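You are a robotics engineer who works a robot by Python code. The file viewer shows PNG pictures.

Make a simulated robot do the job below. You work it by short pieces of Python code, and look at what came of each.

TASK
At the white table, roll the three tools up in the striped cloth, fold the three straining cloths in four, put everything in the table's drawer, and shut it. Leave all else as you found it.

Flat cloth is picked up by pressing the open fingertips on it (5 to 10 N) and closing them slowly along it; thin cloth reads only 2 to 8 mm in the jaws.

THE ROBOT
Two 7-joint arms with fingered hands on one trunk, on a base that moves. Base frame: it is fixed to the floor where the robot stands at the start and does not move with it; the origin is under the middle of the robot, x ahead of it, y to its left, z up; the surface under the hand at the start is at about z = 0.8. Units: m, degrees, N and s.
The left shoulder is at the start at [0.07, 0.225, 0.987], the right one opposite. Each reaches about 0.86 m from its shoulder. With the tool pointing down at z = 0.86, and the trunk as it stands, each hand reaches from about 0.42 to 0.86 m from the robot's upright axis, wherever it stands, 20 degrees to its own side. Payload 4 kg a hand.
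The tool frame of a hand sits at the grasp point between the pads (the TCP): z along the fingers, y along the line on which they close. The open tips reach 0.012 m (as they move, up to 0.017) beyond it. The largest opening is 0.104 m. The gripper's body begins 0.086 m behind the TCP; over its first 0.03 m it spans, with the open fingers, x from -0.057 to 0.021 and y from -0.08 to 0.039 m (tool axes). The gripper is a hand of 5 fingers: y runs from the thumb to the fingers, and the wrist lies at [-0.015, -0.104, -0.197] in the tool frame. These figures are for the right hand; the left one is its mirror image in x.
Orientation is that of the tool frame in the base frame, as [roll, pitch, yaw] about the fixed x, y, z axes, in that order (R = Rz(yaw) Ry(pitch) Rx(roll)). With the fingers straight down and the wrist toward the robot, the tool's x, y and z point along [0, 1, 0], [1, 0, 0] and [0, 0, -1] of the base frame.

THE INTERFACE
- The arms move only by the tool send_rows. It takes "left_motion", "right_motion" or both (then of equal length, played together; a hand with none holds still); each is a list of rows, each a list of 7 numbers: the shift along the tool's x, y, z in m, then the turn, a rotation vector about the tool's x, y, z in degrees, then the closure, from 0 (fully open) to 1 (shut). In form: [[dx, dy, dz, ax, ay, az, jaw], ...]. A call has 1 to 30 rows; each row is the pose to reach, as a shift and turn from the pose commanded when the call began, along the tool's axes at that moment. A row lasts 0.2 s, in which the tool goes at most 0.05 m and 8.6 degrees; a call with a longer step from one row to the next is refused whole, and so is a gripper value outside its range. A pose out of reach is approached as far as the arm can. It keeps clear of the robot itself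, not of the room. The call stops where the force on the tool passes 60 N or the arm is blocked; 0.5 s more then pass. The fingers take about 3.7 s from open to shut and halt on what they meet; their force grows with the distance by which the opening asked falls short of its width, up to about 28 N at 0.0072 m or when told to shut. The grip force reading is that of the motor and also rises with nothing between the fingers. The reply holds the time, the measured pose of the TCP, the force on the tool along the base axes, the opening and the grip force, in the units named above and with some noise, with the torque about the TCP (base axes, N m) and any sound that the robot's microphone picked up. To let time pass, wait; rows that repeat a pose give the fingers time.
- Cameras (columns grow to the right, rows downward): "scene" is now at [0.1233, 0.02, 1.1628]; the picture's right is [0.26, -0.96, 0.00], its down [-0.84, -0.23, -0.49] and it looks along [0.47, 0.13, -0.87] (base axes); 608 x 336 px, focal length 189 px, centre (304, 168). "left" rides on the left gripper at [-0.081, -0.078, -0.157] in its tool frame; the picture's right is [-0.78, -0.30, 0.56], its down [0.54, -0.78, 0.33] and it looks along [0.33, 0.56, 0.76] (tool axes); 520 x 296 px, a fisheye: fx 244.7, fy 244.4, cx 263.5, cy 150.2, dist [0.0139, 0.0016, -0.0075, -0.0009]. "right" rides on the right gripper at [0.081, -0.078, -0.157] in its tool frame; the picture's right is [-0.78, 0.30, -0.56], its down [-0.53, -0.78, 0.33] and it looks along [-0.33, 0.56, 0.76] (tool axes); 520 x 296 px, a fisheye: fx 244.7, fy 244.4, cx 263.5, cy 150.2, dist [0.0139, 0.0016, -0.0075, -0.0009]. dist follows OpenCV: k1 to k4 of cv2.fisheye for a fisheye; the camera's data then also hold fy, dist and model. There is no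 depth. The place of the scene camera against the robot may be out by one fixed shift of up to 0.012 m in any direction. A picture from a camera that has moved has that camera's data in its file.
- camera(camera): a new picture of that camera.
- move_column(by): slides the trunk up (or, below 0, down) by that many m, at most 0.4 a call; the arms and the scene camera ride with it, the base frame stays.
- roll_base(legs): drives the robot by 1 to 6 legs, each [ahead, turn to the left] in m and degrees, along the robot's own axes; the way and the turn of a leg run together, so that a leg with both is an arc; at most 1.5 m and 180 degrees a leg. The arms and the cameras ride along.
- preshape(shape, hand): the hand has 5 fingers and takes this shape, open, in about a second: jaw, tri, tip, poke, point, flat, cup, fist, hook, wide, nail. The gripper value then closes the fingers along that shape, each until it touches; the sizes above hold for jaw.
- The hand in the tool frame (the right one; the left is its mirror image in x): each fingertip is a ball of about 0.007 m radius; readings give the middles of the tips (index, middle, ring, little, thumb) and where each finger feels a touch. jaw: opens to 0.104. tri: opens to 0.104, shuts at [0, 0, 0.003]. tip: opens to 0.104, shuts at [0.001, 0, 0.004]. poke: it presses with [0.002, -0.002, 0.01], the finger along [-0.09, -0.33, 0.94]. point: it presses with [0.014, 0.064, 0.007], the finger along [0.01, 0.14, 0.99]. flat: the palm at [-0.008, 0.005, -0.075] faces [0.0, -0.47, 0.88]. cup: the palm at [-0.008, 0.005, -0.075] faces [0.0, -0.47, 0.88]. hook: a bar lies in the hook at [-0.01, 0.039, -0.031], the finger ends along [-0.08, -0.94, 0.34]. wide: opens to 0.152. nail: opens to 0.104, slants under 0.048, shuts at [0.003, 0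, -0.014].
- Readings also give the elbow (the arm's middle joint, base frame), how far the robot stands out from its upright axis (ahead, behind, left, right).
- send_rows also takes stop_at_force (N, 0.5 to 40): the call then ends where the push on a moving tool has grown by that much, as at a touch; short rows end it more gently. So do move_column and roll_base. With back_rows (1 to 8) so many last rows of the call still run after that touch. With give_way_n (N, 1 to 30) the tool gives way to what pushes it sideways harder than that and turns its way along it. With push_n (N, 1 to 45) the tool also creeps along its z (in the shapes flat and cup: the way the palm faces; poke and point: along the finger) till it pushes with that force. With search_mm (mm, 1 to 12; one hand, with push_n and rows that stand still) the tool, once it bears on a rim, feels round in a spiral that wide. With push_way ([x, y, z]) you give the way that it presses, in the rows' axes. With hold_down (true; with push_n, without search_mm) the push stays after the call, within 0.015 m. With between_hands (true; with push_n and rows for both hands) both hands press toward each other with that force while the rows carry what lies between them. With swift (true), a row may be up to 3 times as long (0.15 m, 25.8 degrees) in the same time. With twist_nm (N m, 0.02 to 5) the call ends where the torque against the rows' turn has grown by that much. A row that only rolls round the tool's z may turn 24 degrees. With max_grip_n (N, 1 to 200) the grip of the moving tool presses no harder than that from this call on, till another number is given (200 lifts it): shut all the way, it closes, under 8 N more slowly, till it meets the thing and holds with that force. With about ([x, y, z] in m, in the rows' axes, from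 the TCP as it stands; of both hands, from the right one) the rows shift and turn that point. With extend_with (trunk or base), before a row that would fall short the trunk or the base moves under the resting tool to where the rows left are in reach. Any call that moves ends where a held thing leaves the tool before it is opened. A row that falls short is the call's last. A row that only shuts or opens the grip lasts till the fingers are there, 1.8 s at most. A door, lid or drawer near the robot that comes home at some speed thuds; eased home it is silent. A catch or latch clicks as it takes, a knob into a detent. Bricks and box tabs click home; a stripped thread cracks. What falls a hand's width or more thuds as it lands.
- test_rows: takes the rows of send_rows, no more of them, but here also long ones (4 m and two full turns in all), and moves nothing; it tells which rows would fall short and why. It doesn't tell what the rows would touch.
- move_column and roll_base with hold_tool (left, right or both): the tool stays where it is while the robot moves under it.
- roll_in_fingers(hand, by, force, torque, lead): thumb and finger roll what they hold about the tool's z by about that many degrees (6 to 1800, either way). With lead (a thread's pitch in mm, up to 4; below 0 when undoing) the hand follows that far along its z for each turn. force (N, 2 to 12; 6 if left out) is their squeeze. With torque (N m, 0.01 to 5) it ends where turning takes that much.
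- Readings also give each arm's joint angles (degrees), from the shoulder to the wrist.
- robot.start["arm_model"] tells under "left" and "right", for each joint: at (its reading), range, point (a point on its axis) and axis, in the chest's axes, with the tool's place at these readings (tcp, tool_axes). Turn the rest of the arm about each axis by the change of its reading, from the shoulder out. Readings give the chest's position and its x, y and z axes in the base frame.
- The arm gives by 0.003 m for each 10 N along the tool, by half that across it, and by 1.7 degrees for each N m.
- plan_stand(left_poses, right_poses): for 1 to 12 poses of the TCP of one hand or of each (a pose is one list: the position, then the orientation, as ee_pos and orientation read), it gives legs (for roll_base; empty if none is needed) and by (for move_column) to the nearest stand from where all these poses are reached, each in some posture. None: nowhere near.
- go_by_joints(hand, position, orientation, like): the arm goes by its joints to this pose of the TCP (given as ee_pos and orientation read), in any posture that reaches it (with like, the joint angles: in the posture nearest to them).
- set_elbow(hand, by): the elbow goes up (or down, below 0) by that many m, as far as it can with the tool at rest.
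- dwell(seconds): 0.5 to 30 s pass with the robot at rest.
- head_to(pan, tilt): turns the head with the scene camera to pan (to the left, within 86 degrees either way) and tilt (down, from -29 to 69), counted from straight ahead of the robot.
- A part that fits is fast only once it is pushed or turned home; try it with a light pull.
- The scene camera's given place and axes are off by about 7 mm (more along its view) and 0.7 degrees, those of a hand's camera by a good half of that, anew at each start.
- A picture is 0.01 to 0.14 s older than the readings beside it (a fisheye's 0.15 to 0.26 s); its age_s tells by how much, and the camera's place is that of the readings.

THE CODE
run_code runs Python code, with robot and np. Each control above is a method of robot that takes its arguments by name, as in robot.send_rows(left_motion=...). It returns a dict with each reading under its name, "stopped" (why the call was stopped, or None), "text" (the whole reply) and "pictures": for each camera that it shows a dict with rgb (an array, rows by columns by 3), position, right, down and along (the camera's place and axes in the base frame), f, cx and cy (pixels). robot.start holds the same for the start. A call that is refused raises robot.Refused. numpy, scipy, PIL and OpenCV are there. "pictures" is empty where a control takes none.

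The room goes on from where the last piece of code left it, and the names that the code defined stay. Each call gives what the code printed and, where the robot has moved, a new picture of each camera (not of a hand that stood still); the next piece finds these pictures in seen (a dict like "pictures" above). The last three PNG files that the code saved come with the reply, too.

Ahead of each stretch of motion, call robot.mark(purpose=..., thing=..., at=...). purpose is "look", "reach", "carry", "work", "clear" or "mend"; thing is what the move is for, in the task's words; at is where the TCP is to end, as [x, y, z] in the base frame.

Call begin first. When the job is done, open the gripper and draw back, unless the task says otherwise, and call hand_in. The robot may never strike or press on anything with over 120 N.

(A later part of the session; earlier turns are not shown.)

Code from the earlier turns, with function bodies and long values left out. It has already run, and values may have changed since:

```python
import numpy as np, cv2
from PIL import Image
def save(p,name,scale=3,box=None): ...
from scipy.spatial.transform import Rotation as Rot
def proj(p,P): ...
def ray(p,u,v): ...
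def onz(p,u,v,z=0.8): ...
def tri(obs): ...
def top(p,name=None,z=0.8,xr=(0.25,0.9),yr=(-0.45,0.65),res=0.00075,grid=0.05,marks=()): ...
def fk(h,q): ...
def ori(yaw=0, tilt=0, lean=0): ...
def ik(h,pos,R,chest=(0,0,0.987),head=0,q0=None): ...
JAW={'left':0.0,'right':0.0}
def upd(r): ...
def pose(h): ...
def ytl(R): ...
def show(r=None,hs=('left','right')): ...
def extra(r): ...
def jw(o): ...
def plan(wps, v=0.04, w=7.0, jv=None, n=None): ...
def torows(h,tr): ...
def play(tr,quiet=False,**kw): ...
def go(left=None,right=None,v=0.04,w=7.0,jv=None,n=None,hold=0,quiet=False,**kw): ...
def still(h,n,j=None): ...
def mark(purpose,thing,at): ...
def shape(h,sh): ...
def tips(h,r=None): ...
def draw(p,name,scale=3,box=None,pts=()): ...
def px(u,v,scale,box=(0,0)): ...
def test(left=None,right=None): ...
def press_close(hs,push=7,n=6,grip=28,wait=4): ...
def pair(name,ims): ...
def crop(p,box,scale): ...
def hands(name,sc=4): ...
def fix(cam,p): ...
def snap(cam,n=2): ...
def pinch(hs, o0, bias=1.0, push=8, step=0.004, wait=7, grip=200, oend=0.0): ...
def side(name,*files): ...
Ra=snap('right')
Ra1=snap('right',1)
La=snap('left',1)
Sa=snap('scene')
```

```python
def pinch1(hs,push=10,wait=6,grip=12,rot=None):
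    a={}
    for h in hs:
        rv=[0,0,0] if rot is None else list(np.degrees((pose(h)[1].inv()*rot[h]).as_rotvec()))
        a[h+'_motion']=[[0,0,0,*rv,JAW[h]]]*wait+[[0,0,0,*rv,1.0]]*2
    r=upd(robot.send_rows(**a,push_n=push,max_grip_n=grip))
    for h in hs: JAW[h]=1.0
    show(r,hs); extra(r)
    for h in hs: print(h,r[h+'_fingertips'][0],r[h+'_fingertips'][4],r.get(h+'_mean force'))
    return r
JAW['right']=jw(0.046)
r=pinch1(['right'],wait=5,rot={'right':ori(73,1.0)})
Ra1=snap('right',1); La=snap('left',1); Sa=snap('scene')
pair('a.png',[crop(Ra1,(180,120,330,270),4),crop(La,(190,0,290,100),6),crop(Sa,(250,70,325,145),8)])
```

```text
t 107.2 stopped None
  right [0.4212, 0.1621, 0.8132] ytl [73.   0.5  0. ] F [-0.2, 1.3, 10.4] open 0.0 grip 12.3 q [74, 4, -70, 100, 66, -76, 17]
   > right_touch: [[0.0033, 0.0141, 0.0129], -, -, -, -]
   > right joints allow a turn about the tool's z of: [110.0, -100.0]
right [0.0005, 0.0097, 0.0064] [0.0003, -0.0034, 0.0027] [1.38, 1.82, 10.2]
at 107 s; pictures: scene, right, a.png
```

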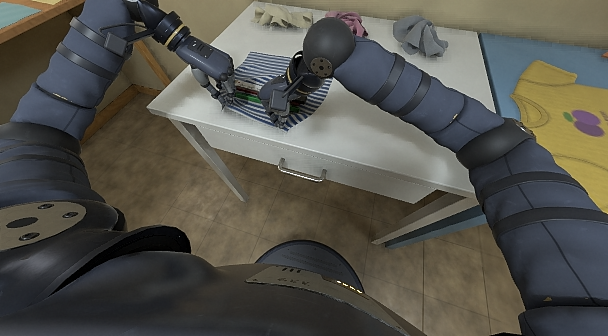

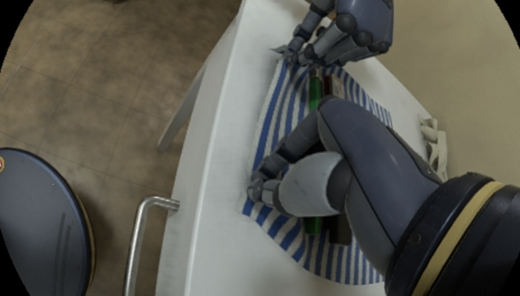

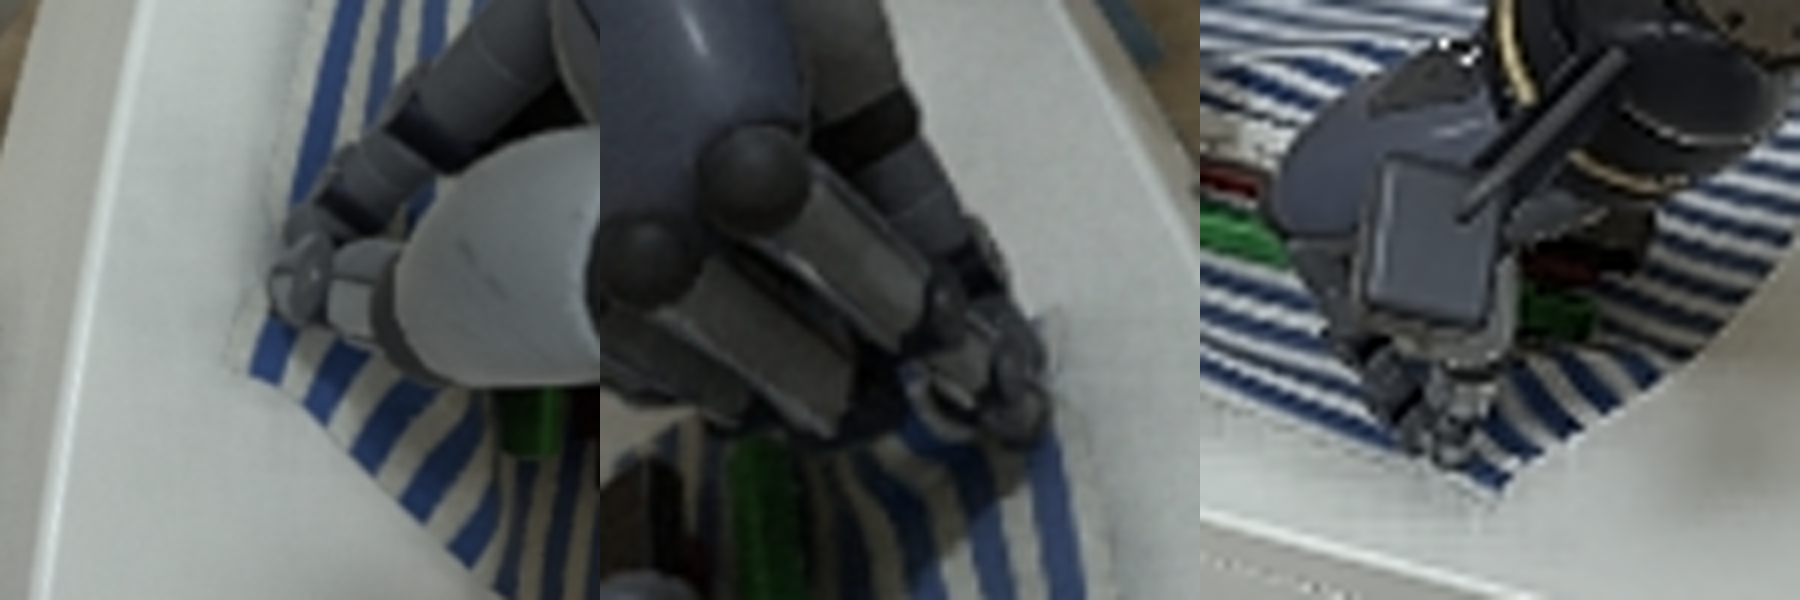

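```python
p,R=pose('right')
r=go(right=[(p+[0.004,0,0.019],None)],v=0.008); print(r['right_fingertips'])
Ra1=snap('right',1); La=snap('left',1); Sa=snap('scene')
pair('a.png',[crop(Ra1,(180,120,330,270),4),crop(La,(190,0,290,100),6),crop(Sa,(250,70,325,145),8)])
```

```text
t 108.3 stopped None
  right [0.4264, 0.1603, 0.8271] ytl [72.9  1.1  0. ] F [0.6, 0.4, -1.3] open 0.0 grip 12.2 q [76, 4, -68, 99, 68, -78, 16]
   > right joints allow a turn about the tool's z of: [110.0, -100.0]
[[0.0005, 0.0097, 0.0064], [-0.0092, -0.0025, -0.0582], [-0.0251, -0.0041, -0.0655], [-0.0367, -0.0058, -0.0697], [0.0003, -0.0034, 0.0027]]
at 108 s; pictures: scene, right, a.png
```

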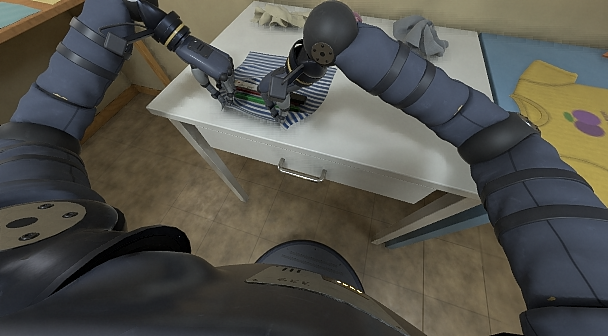

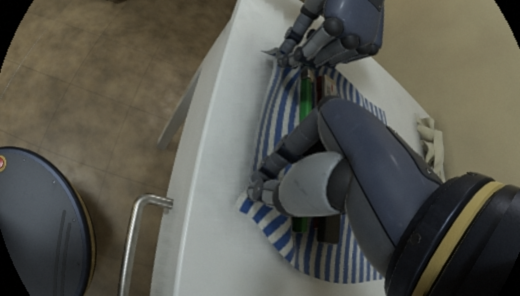

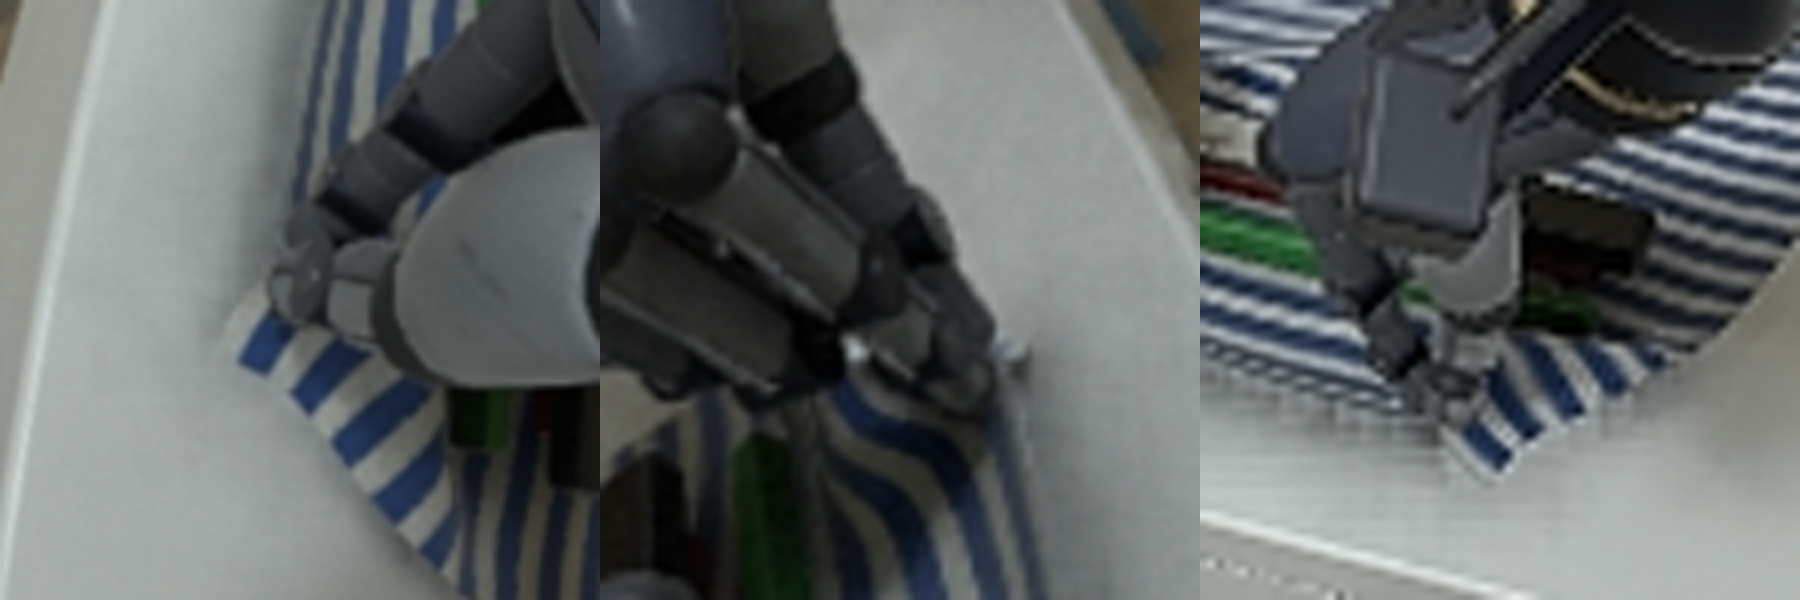

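```python
def rol(R,deg,yaw=-3):
    ax=Rot.from_euler('z',yaw,degrees=True).apply([0,1,0]); return Rot.from_rotvec(ax*np.radians(deg))*R
RL=ori(-86,1.3);RR=ori(76,1.3)
Lw=[([0.475,0.317,0.847],rol(RL,8)),([0.515,0.318,0.855],rol(RL,20)),([0.553,0.318,0.838],rol(RL,33))]
Rw=[([0.46,0.159,0.852],rol(RR,8)),([0.505,0.159,0.86],rol(RR,20)),([0.545,0.159,0.842],rol(RR,33))]
test(left=Lw,right=Rw)
mark('work','striped cloth',[0.553,0.318,0.838])
r=go(left=Lw,right=Rw,v=0.015,w=4)
La=snap('left',1);Ra=snap('right',1);Sa=snap('scene')
save(Sa,'a.png',8,(180,40,370,150))
pair('b.png',[crop(La,(130,0,400,296),3),crop(Ra,(120,0,390,296),3)])
```

```text
every row is in reach
t 111.0 stopped None
  left [0.5529, 0.3178, 0.8379] ytl [-88.    4.9 -32.5] F [2.2, 2.2, 3.2] open 0.0122 grip 12.2 q [95, 32, -100, 31, 136, -115, -69]
  right [0.5441, 0.1596, 0.8416] ytl [78.7  7.  32.6] F [-0.3, 0.9, 2.6] open 0.0 grip 12.3 q [90, -18, -70, 17, 113, -90, -29]
   > left joints allow a turn about the tool's z of: [0.0, -180.0]
   > right joints allow a turn about the tool's z of: [70.0, 0.0]
at 112 s; pictures: scene, right, left, a.png, b.png
```

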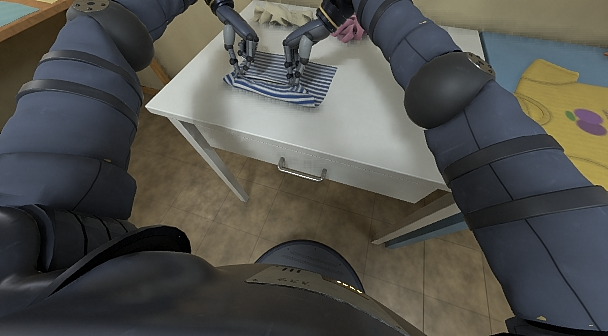

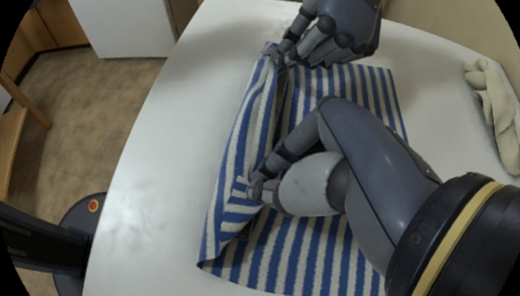

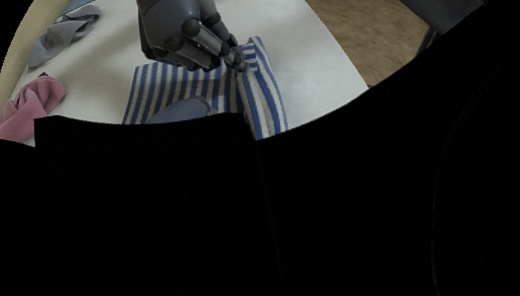

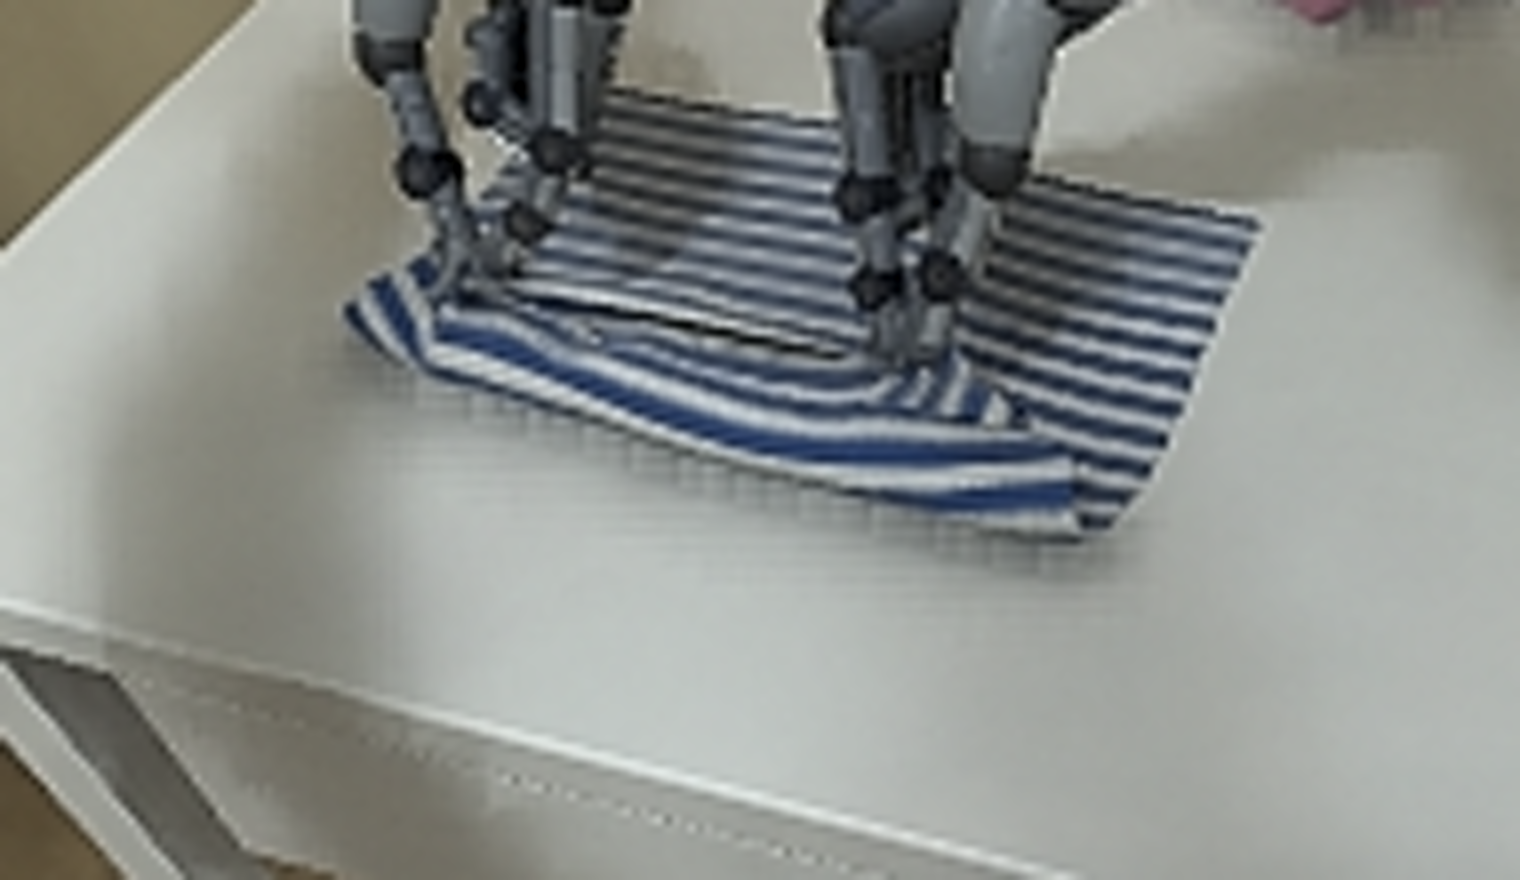

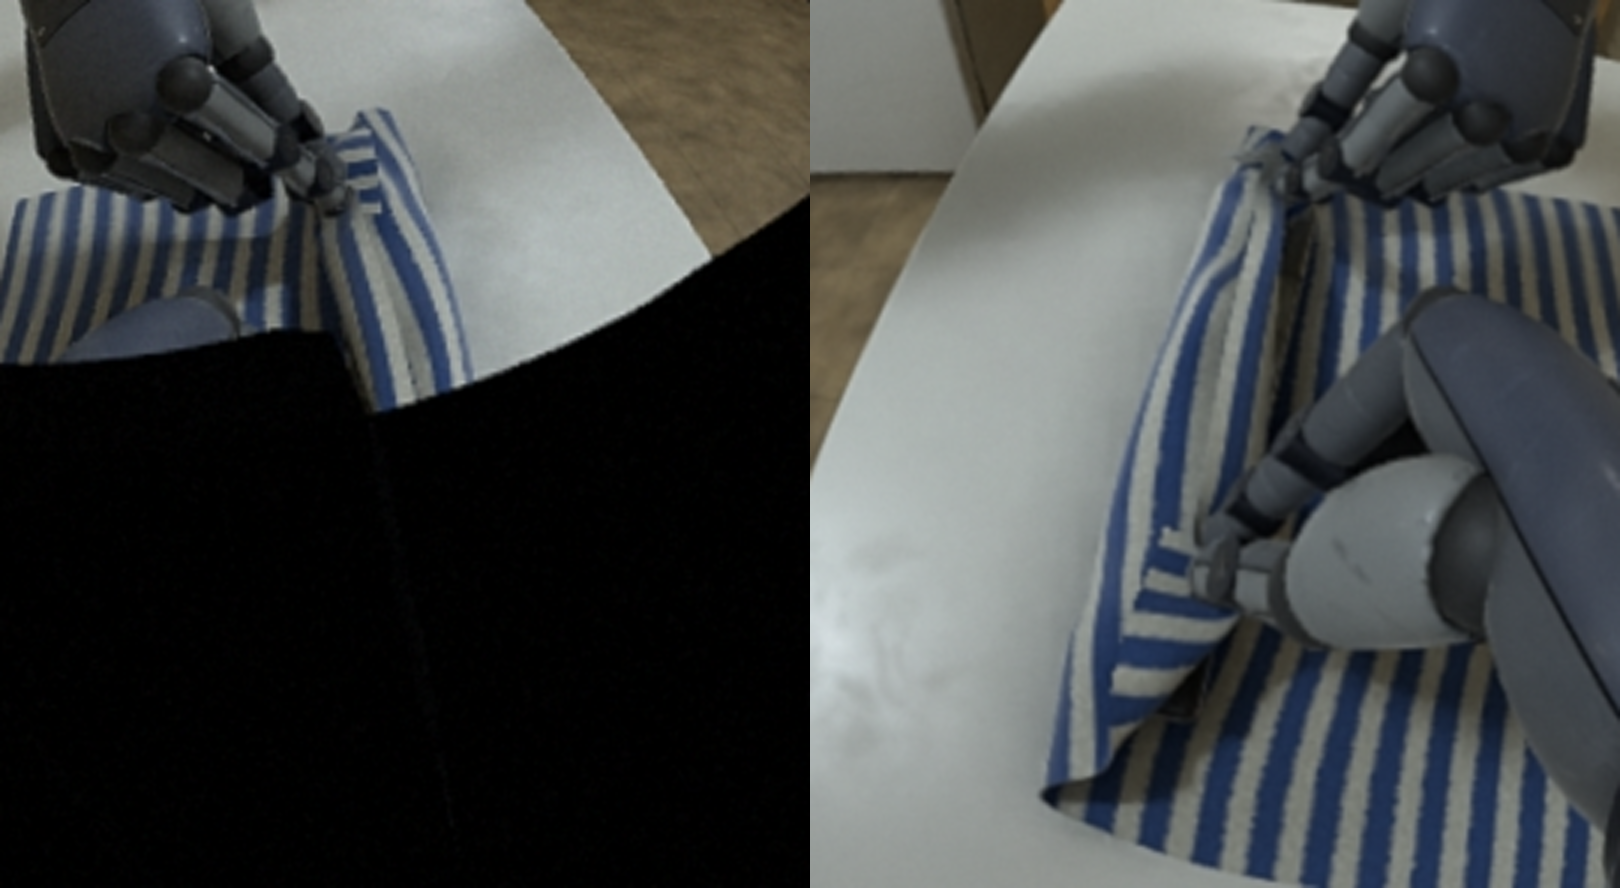

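```python
top(Ra,'a.png',z=0.81,xr=(0.42,0.77),yr=(0.03,0.43),res=0.0005,grid=0.025)
top(Sa,'b.png',z=0.81,xr=(0.42,0.77),yr=(0.03,0.43),res=0.0005,grid=0.025)
side('a.png','a.png','b.png')
for ln in (33,27,20):
    test(left=[([0.572,0.318,0.828],rol(RL,ln))],right=[([0.564,0.159,0.829],rol(RR,ln))])
```

```text
left hand would fall short: row 1 (row 1: joint 5, 6 at its end (1 is at the shoulder); short by 0.009 m and 0.0 degrees; no clear posture reaches the last pose from here; it does with the base 0.1 m ahead and 0.0 to the left; it does with the tool turned by [19.0, -19.0, -13.0] degrees about the base axes; with extend_with the robot looks for a place from which the rows are in reach) | right hand would fall short: row 1 (row 1: the arm is stretched; short by 0.022 m and 0.0 degrees; no clear posture reaches the last pose from here; it does with the base 0.1 m ahead and 0.0 to the left; it does with the tool turned by [24.0, -7.0, -16.0] degrees about the base axes; with extend_with the robot looks for a place from which the rows are in reach)
  every row is in reach
  every row is in reach
at 112 s; pictures: scene, a.png
```

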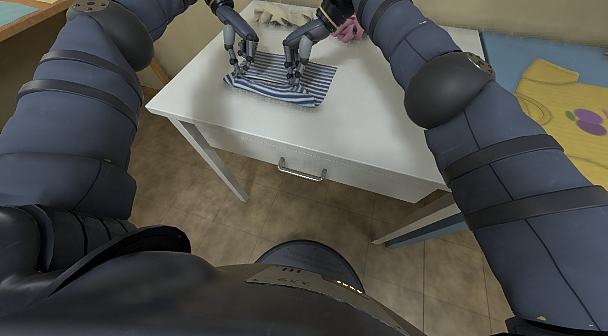

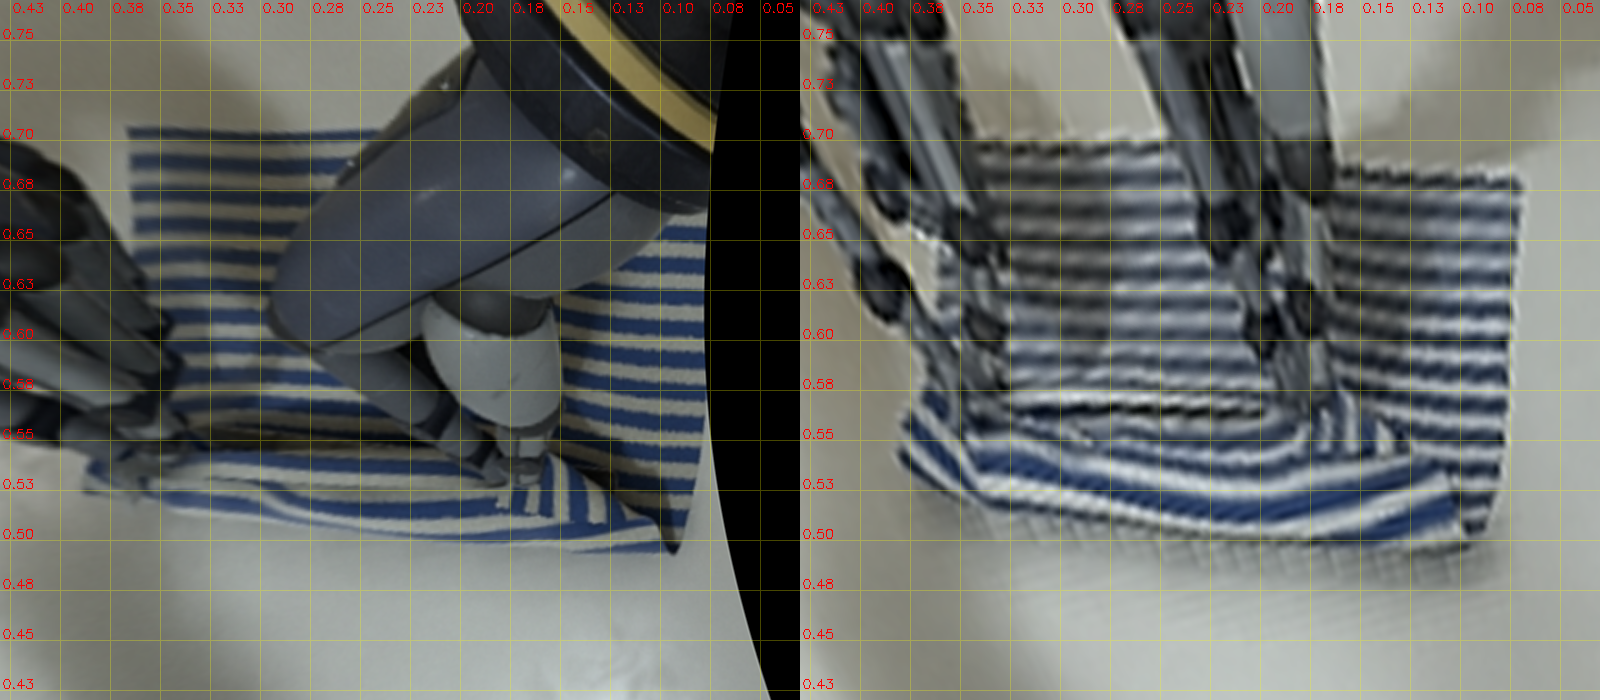

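```python
mark('work','striped cloth',[0.568,0.318,0.826])
r=go(left=[([0.568,0.318,0.826],rol(RL,25))],right=[([0.565,0.159,0.827],rol(RR,25))],v=0.008,w=4)
mark('clear','striped cloth',[0.55,0.33,0.89])
r=go(left=[([0.569,0.325,0.827],None,jw(0.025)),([0.573,0.335,0.85],None,jw(0.04)),([0.55,0.335,0.90],ori(-30,0,-5),jw(0.05))],
     right=[([0.566,0.152,0.828],None,jw(0.025)),([0.57,0.14,0.851],None,jw(0.04)),([0.54,0.125,0.90],ori(25,0,5),jw(0.05))],jv=0.05)
La=snap('left');Ra=snap('right');Sa=snap('scene')
save(Sa,'a.png',8,(180,40,370,150))
pair('b.png',[crop(La,(200,0,520,296),2.5),crop(Ra,(0,0,320,296),2.5)])
```

```text
t 113.1 stopped None
  left [0.5678, 0.3187, 0.827] ytl [-86.9   4.1 -25.1] F [-0.4, 1.6, 3.6] open 0.0122 grip 11.9 q [94, 36, -97, 37, 132, -107, -71]
  right [0.5655, 0.1593, 0.8267] ytl [77.7  6.  24.8] F [-0.1, 0.6, 0.4] open 0.0 grip 12.0 q [90, -16, -76, 21, 114, -84, -32]
   > left joints allow a turn about the tool's z of: [10.0, -190.0]
   > right joints allow a turn about the tool's z of: [80.0, 0.0]
t 117.9 stopped None
  left [0.5507, 0.3346, 0.8984] ytl [-30.2   0.1  -5. ] F [1.8, 0.4, 0.4] open 0.0495 grip 0.1 q [112, 70, -99, 95, 106, -64, -4]
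  right [0.5398, 0.1247, 0.8998] ytl [24.9  0.   5.1] F [1.4, 1.3, -0.9] open 0.0488 grip 0.1 q [113, 7, -99, 88, 83, -61, 64]
   > left joints allow a turn about the tool's z of: [100.0, -180.0]
   > right joints allow a turn about the tool's z of: [70.0, -110.0]
at 118 s; pictures: scene, right, left, a.png, b.png
```

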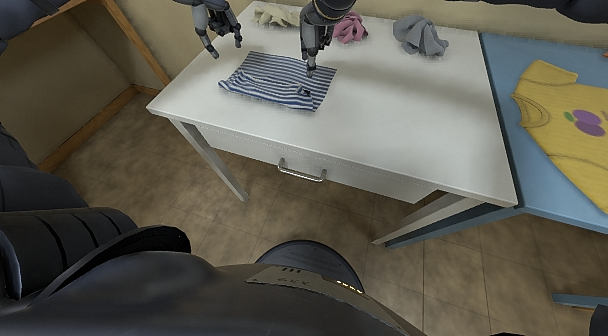

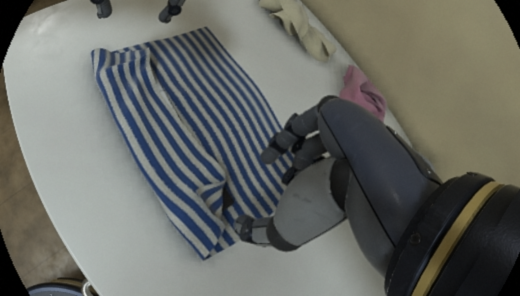

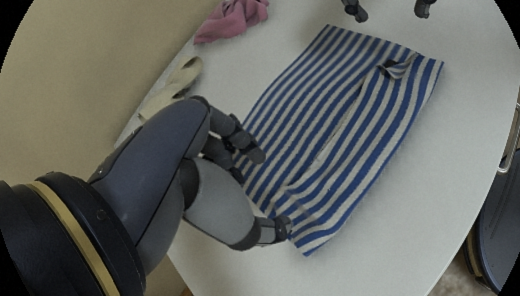

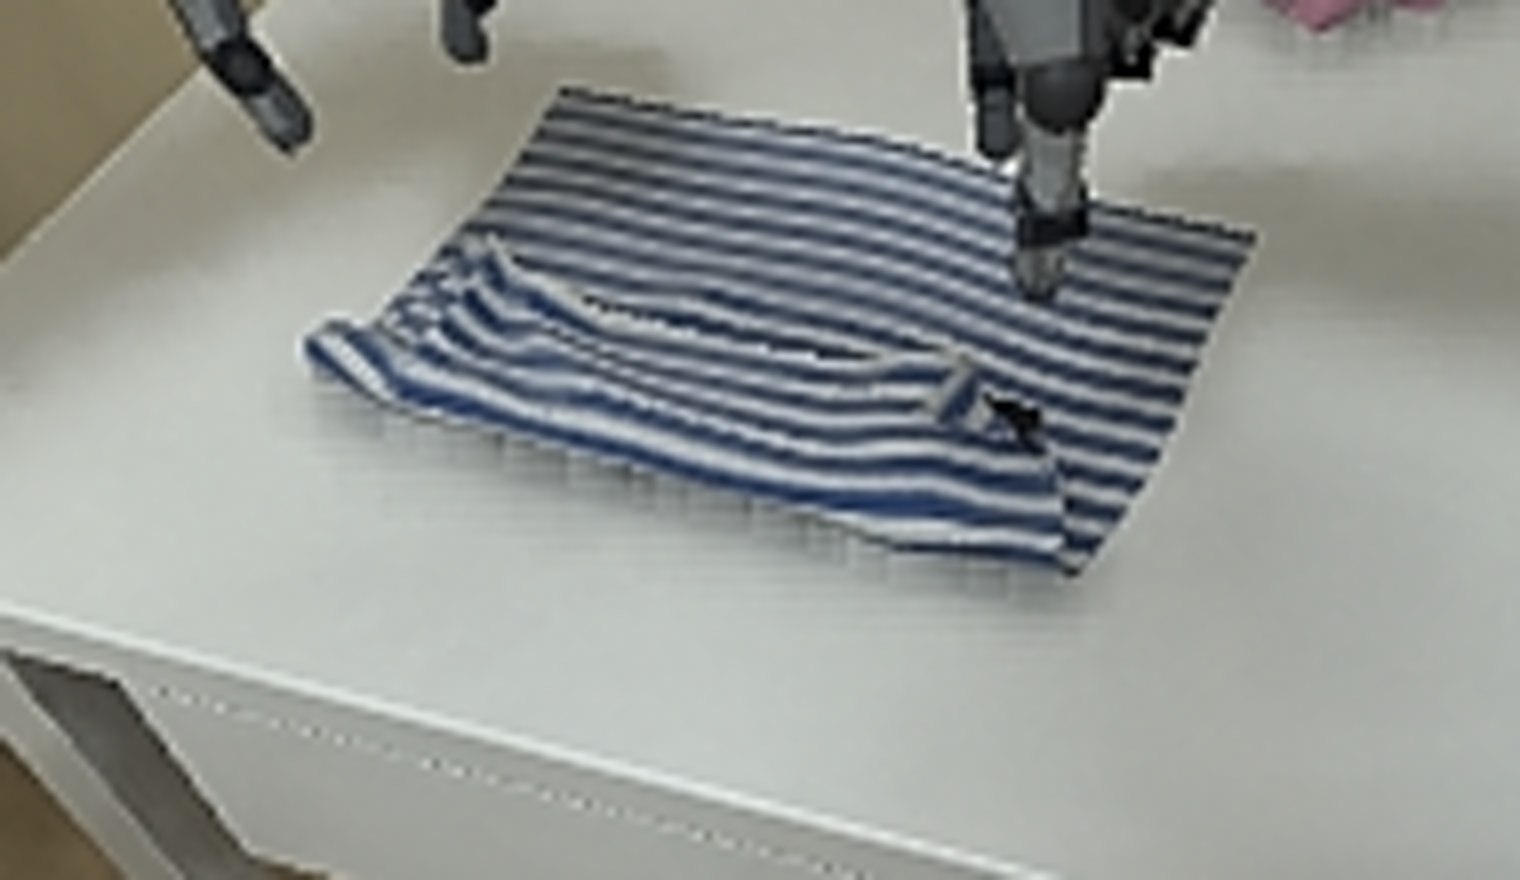

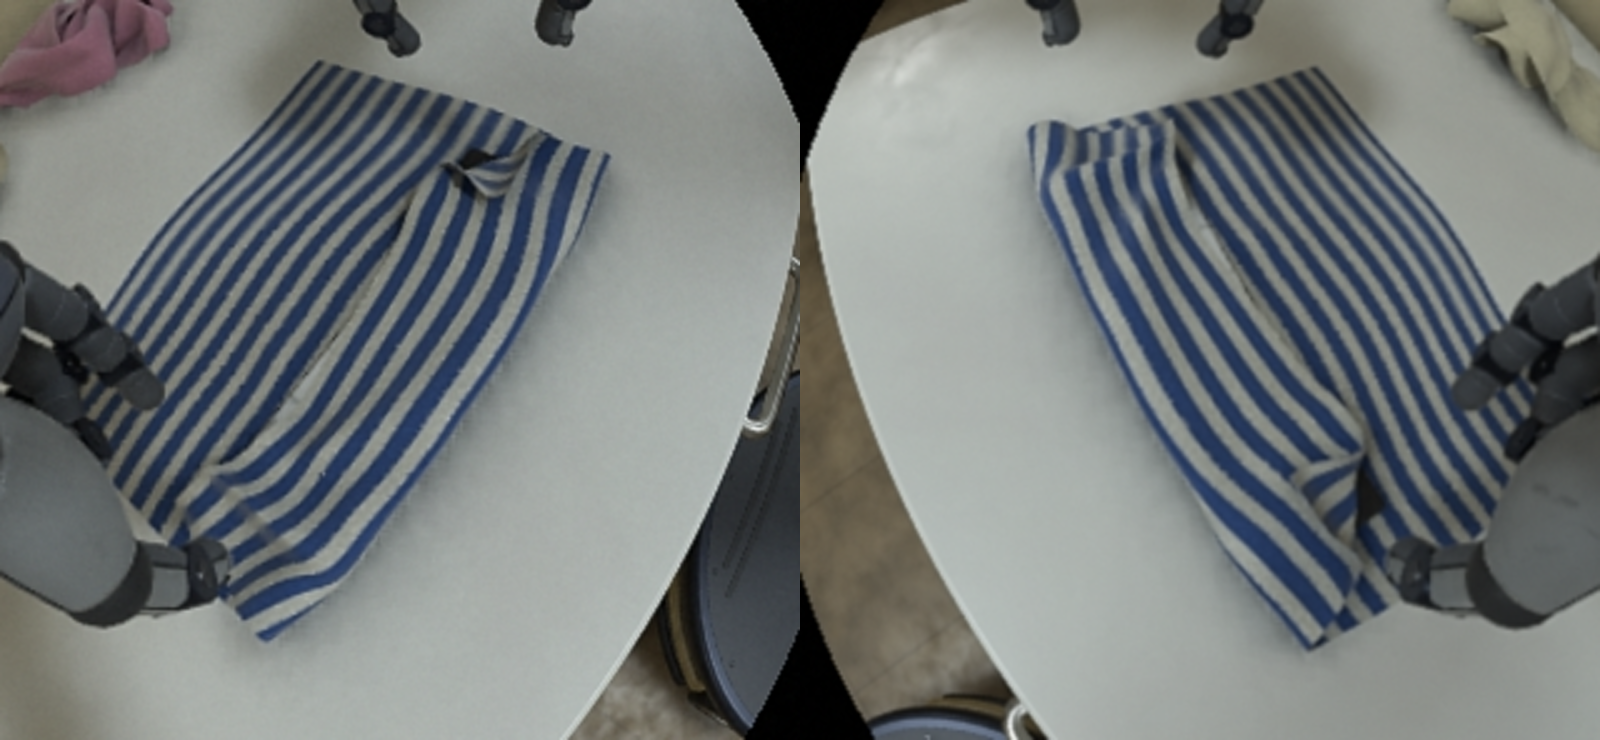

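```python
def ortho3(ps,z,xr,yr,res,name='a.png',marks=()):
    fs=[]
    for i,p in enumerate(ps):
        top(p,'t%d.png'%i,z=z,xr=xr,yr=yr,res=res,grid=0.025 if res<0.0007 else 0.05,marks=marks); fs.append('t%d.png'%i)
    side(name,*fs)
ortho3([La,Ra],0.82,(0.43,0.73),(0.03,0.43),0.0005)
ortho3([La,Sa],0.803,(0.43,0.73),(0.03,0.43),0.0005,'b.png')
```

```text
at 118 s; pictures: a.png, b.png
```

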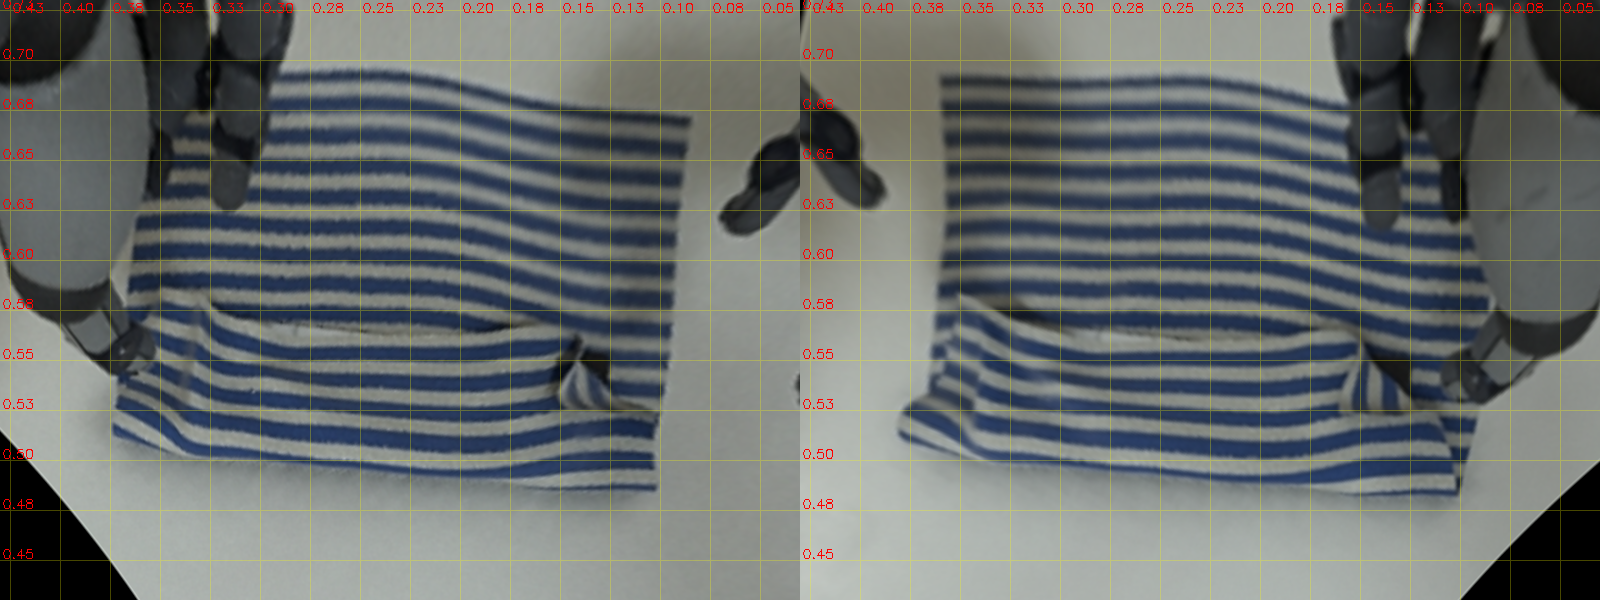

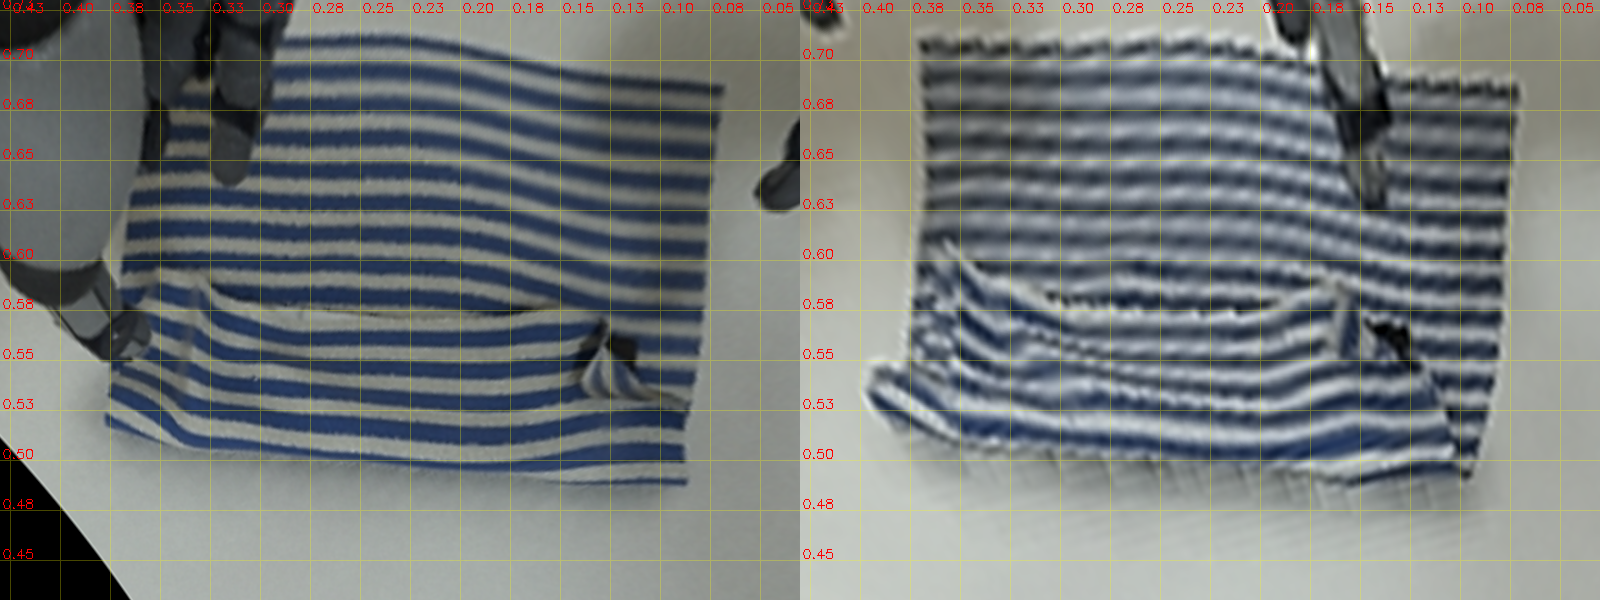

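```python
YAW=-3.5
def RB(h,t,ln=12): return rol(ori(YAW,0,-ln if h=='left' else ln),t,YAW)
mark('reach','striped cloth with the tools',[0.54,0.318,0.817])
shape('left','jaw'); shape('right','jaw')
Lw=[([0.543,0.32,0.86],RB('left',-3),jw(0.088)),([0.541,0.318,0.819],RB('left',-3),jw(0.088))]
Rw=[([0.532,0.155,0.86],RB('right',-3),jw(0.088)),([0.529,0.158,0.819],RB('right',-3),jw(0.088))]
r=go(left=Lw,right=Rw,v=0.02)
print(tips('left'),tips('right'))
La=snap('left',1);Ra=snap('right',1)
pair('b.png',[crop(La,(200,0,520,296),2.5),crop(Ra,(0,0,320,296),2.5)])
```

```text
t 122.2 stopped None
  left [0.5408, 0.3186, 0.8189] ytl [ -3.2  -2.9 -11.8] F [0.7, 0.6, 1.6] open 0.0865 grip 0.1 q [109, 76, -109, 112, 79, -49, 42]
  right [0.5292, 0.1577, 0.8193] ytl [-3.6 -3.1 12. ] F [1.4, 0.3, 0.2] open 0.0884 grip 0.1 q [102, -1, -100, 91, 60, -76, 107]
   > left joints allow a turn about the tool's z of: [180.0, -150.0]
   > right joints allow a turn about the tool's z of: [60.0, -60.0]
[[0.592 0.308 0.818]
 [0.593 0.326 0.816]
 [0.595 0.342 0.816]
 [0.594 0.361 0.828]
 [0.49  0.322 0.814]] [[0.581 0.161 0.82 ]
 [0.579 0.145 0.815]
 [0.579 0.128 0.817]
 [0.577 0.109 0.829]
 [0.477 0.162 0.814]]
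at 122 s; pictures: scene, right, left, b.png
```

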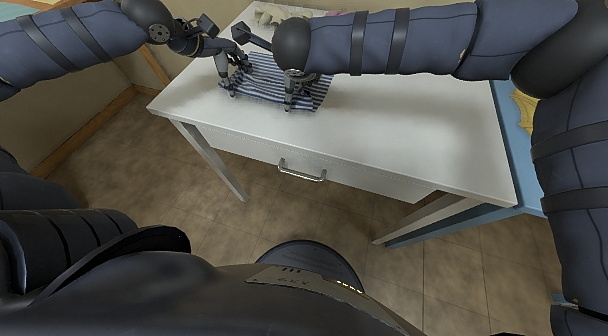

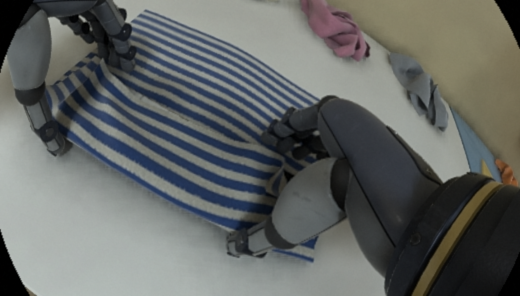

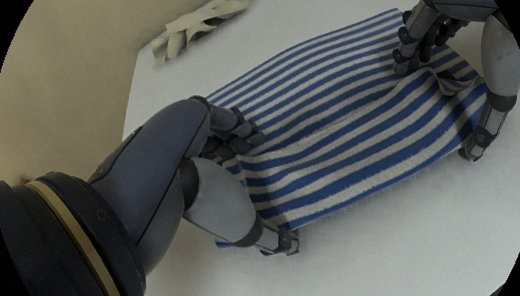

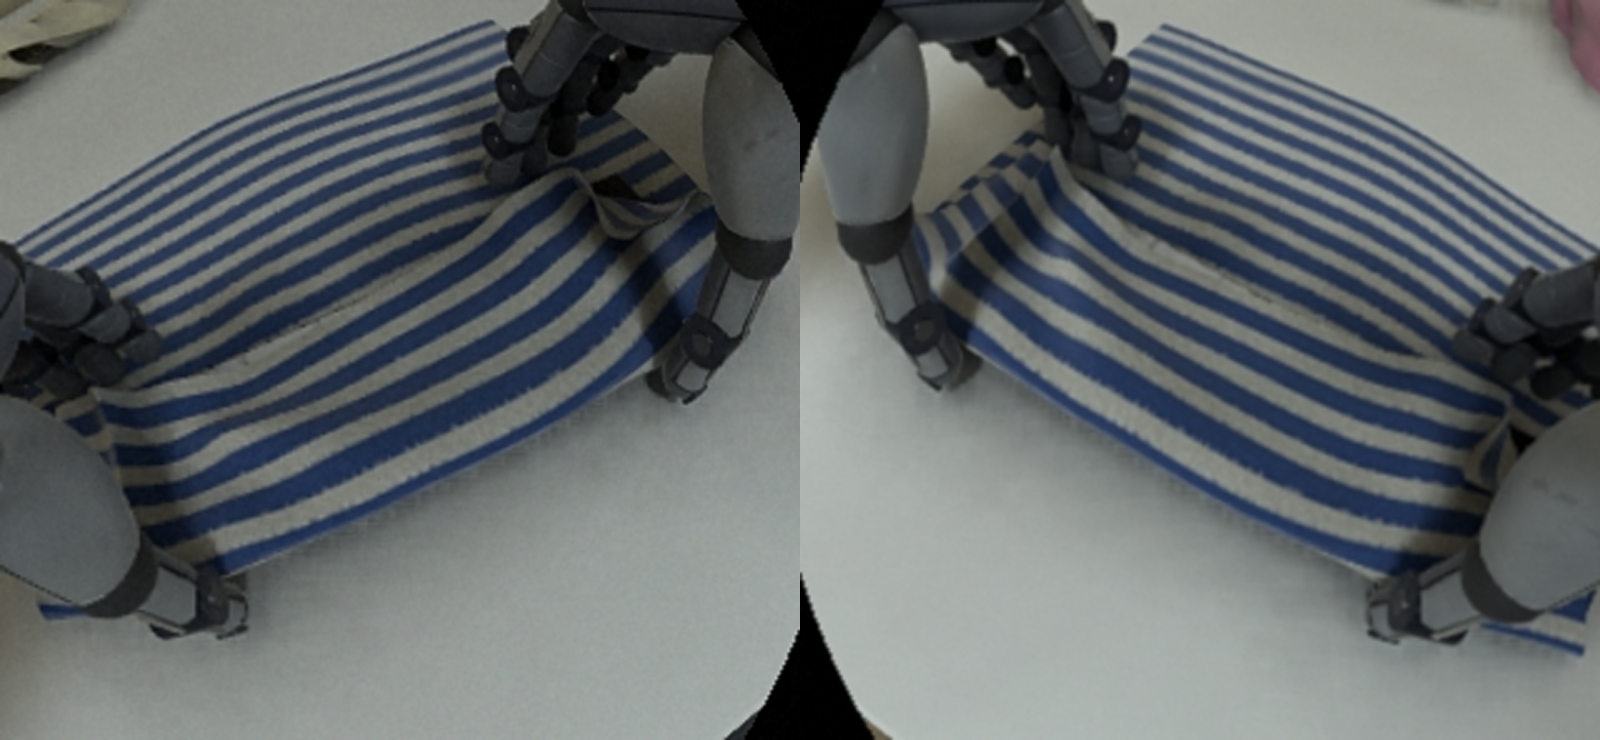

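```python
r=go(left=[([0.541,0.318,0.8152],RB('left',-2),jw(0.08))],right=[([0.530,0.158,0.8152],RB('right',-2),jw(0.08))],n=2,quiet=True)
r=upd(robot.send_rows(left_motion=still('left',2,1.0),right_motion=still('right',2,1.0),max_grip_n=14)); show(r); extra(r)
print(tips('left'),tips('right'))
La=snap('left',1);Ra=snap('right',1)
pair('b.png',[crop(La,(200,0,520,296),2.5),crop(Ra,(0,0,320,296),2.5)])
```

```text
t 126.3 stopped None
  left [0.5413, 0.3177, 0.8159] ytl [ -3.7  -2.4 -12. ] F [1.9, 0.2, 4.7] open 0.0498 grip 14.0 q [109, 76, -109, 111, 80, -49, 40]
  right [0.5308, 0.1583, 0.8155] ytl [-3.7 -2.2 12.2] F [0.8, 0.8, 2.2] open 0.0545 grip 14.5 q [102, -2, -100, 90, 60, -75, 106]
   > left_touch: [[-0.0093, 0.0321, 0.0114], [0.0119, 0.0331, 0.0076], [0.0229, 0.0243, 0.0071], -, [0.0016, -0.0264, 0.0037]]
   > right_touch: [[0.0056, 0.0301, 0.0039], [-0.0112, 0.0302, 0.0039], [-0.0271, 0.0293, 0.0008], -, -]
   > left joints allow a turn about the tool's z of: [180.0, -150.0]
   > right joints allow a turn about the tool's z of: [60.0, -160.0]
[[0.572 0.309 0.814]
 [0.578 0.325 0.811]
 [0.567 0.343 0.811]
 [0.571 0.36  0.82 ]
 [0.508 0.321 0.811]] [[0.566 0.162 0.814]
 [0.566 0.146 0.81 ]
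 [0.564 0.128 0.81 ]
 [0.563 0.111 0.819]
 [0.495 0.162 0.812]]
at 127 s; pictures: scene, right, left, b.png
```

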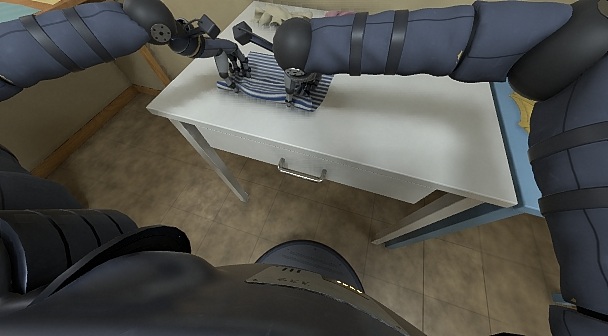

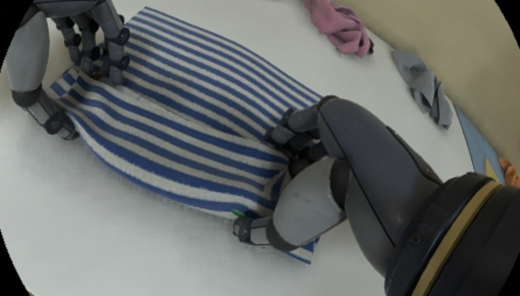

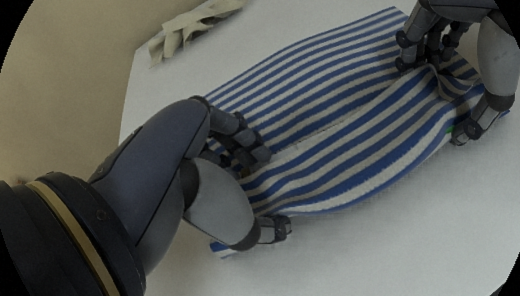

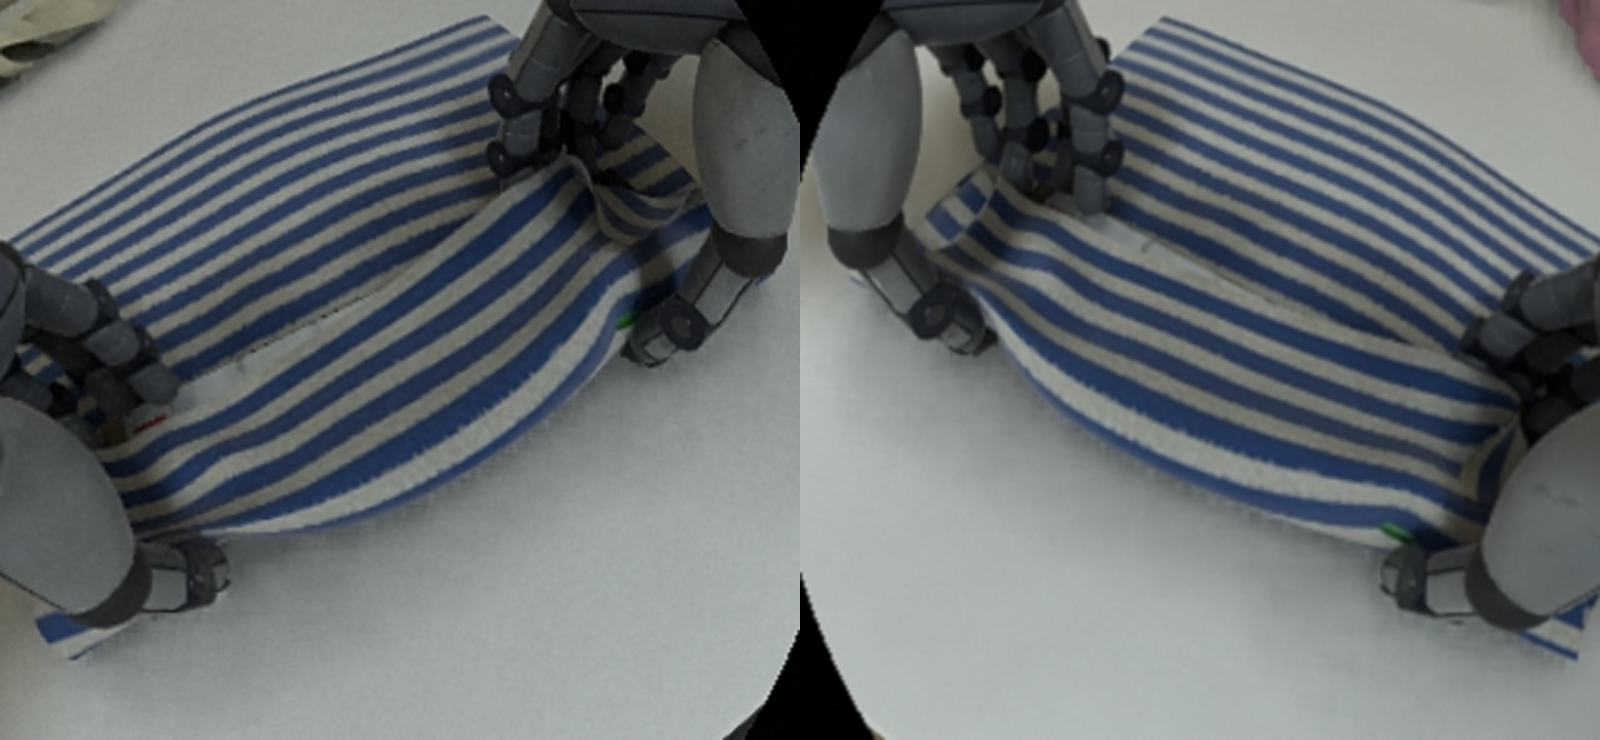

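```python
def turn_traj(hs,ang,piv,shift,n=14,lift=lambda t:0.0,t0=0):
    tr={}
    u=np.arange(1,n+1)/n; a=2.0/n; vm=1/(1-a)
    sf=np.where(u<a,vm*u**2/(2*a),np.where(u>1-a,1-vm*(1-u)**2/(2*a),vm*(u-a/2)))
    ax=Rot.from_euler('z',YAW,degrees=True).apply([0,1,0])
    for h in hs:
        p,R=pose(h); c=np.array(piv[h],float); l=[]
        for f in sf:
            Q=Rot.from_rotvec(ax*np.radians(ang*f))
            l.append((c+Q.apply(p-c)+np.array(shift)*f+[0,0,lift(t0+ang*f)],Q*R,JAW[h]))
        tr[h]=l
    return tr
def testtr(tr):
    t=robot.test_rows(**{h+'_motion':torows(h,l) for h,l in tr.items()})['text']
    print('  '+' | '.join(l for l in t.split('\n') if 'fingertips at the last' not in l))
lf=lambda t: 0.002*min(1,max(t,0)/15)+0.0006*max(0,t-48)
tr=turn_traj(['left','right'],68,{'left':[0.576,0.32,0.811],'right':[0.566,0.15,0.811]},[-0.07,0.004,0],n=16,lift=lf,t0=-2)
testtr(tr); print(tr['left'][-1][0],tr['right'][-1][0])
```

```text
every row is in reach
[0.497 0.32  0.858] [0.487 0.161 0.859]
at 128 s; pictures: scene
```

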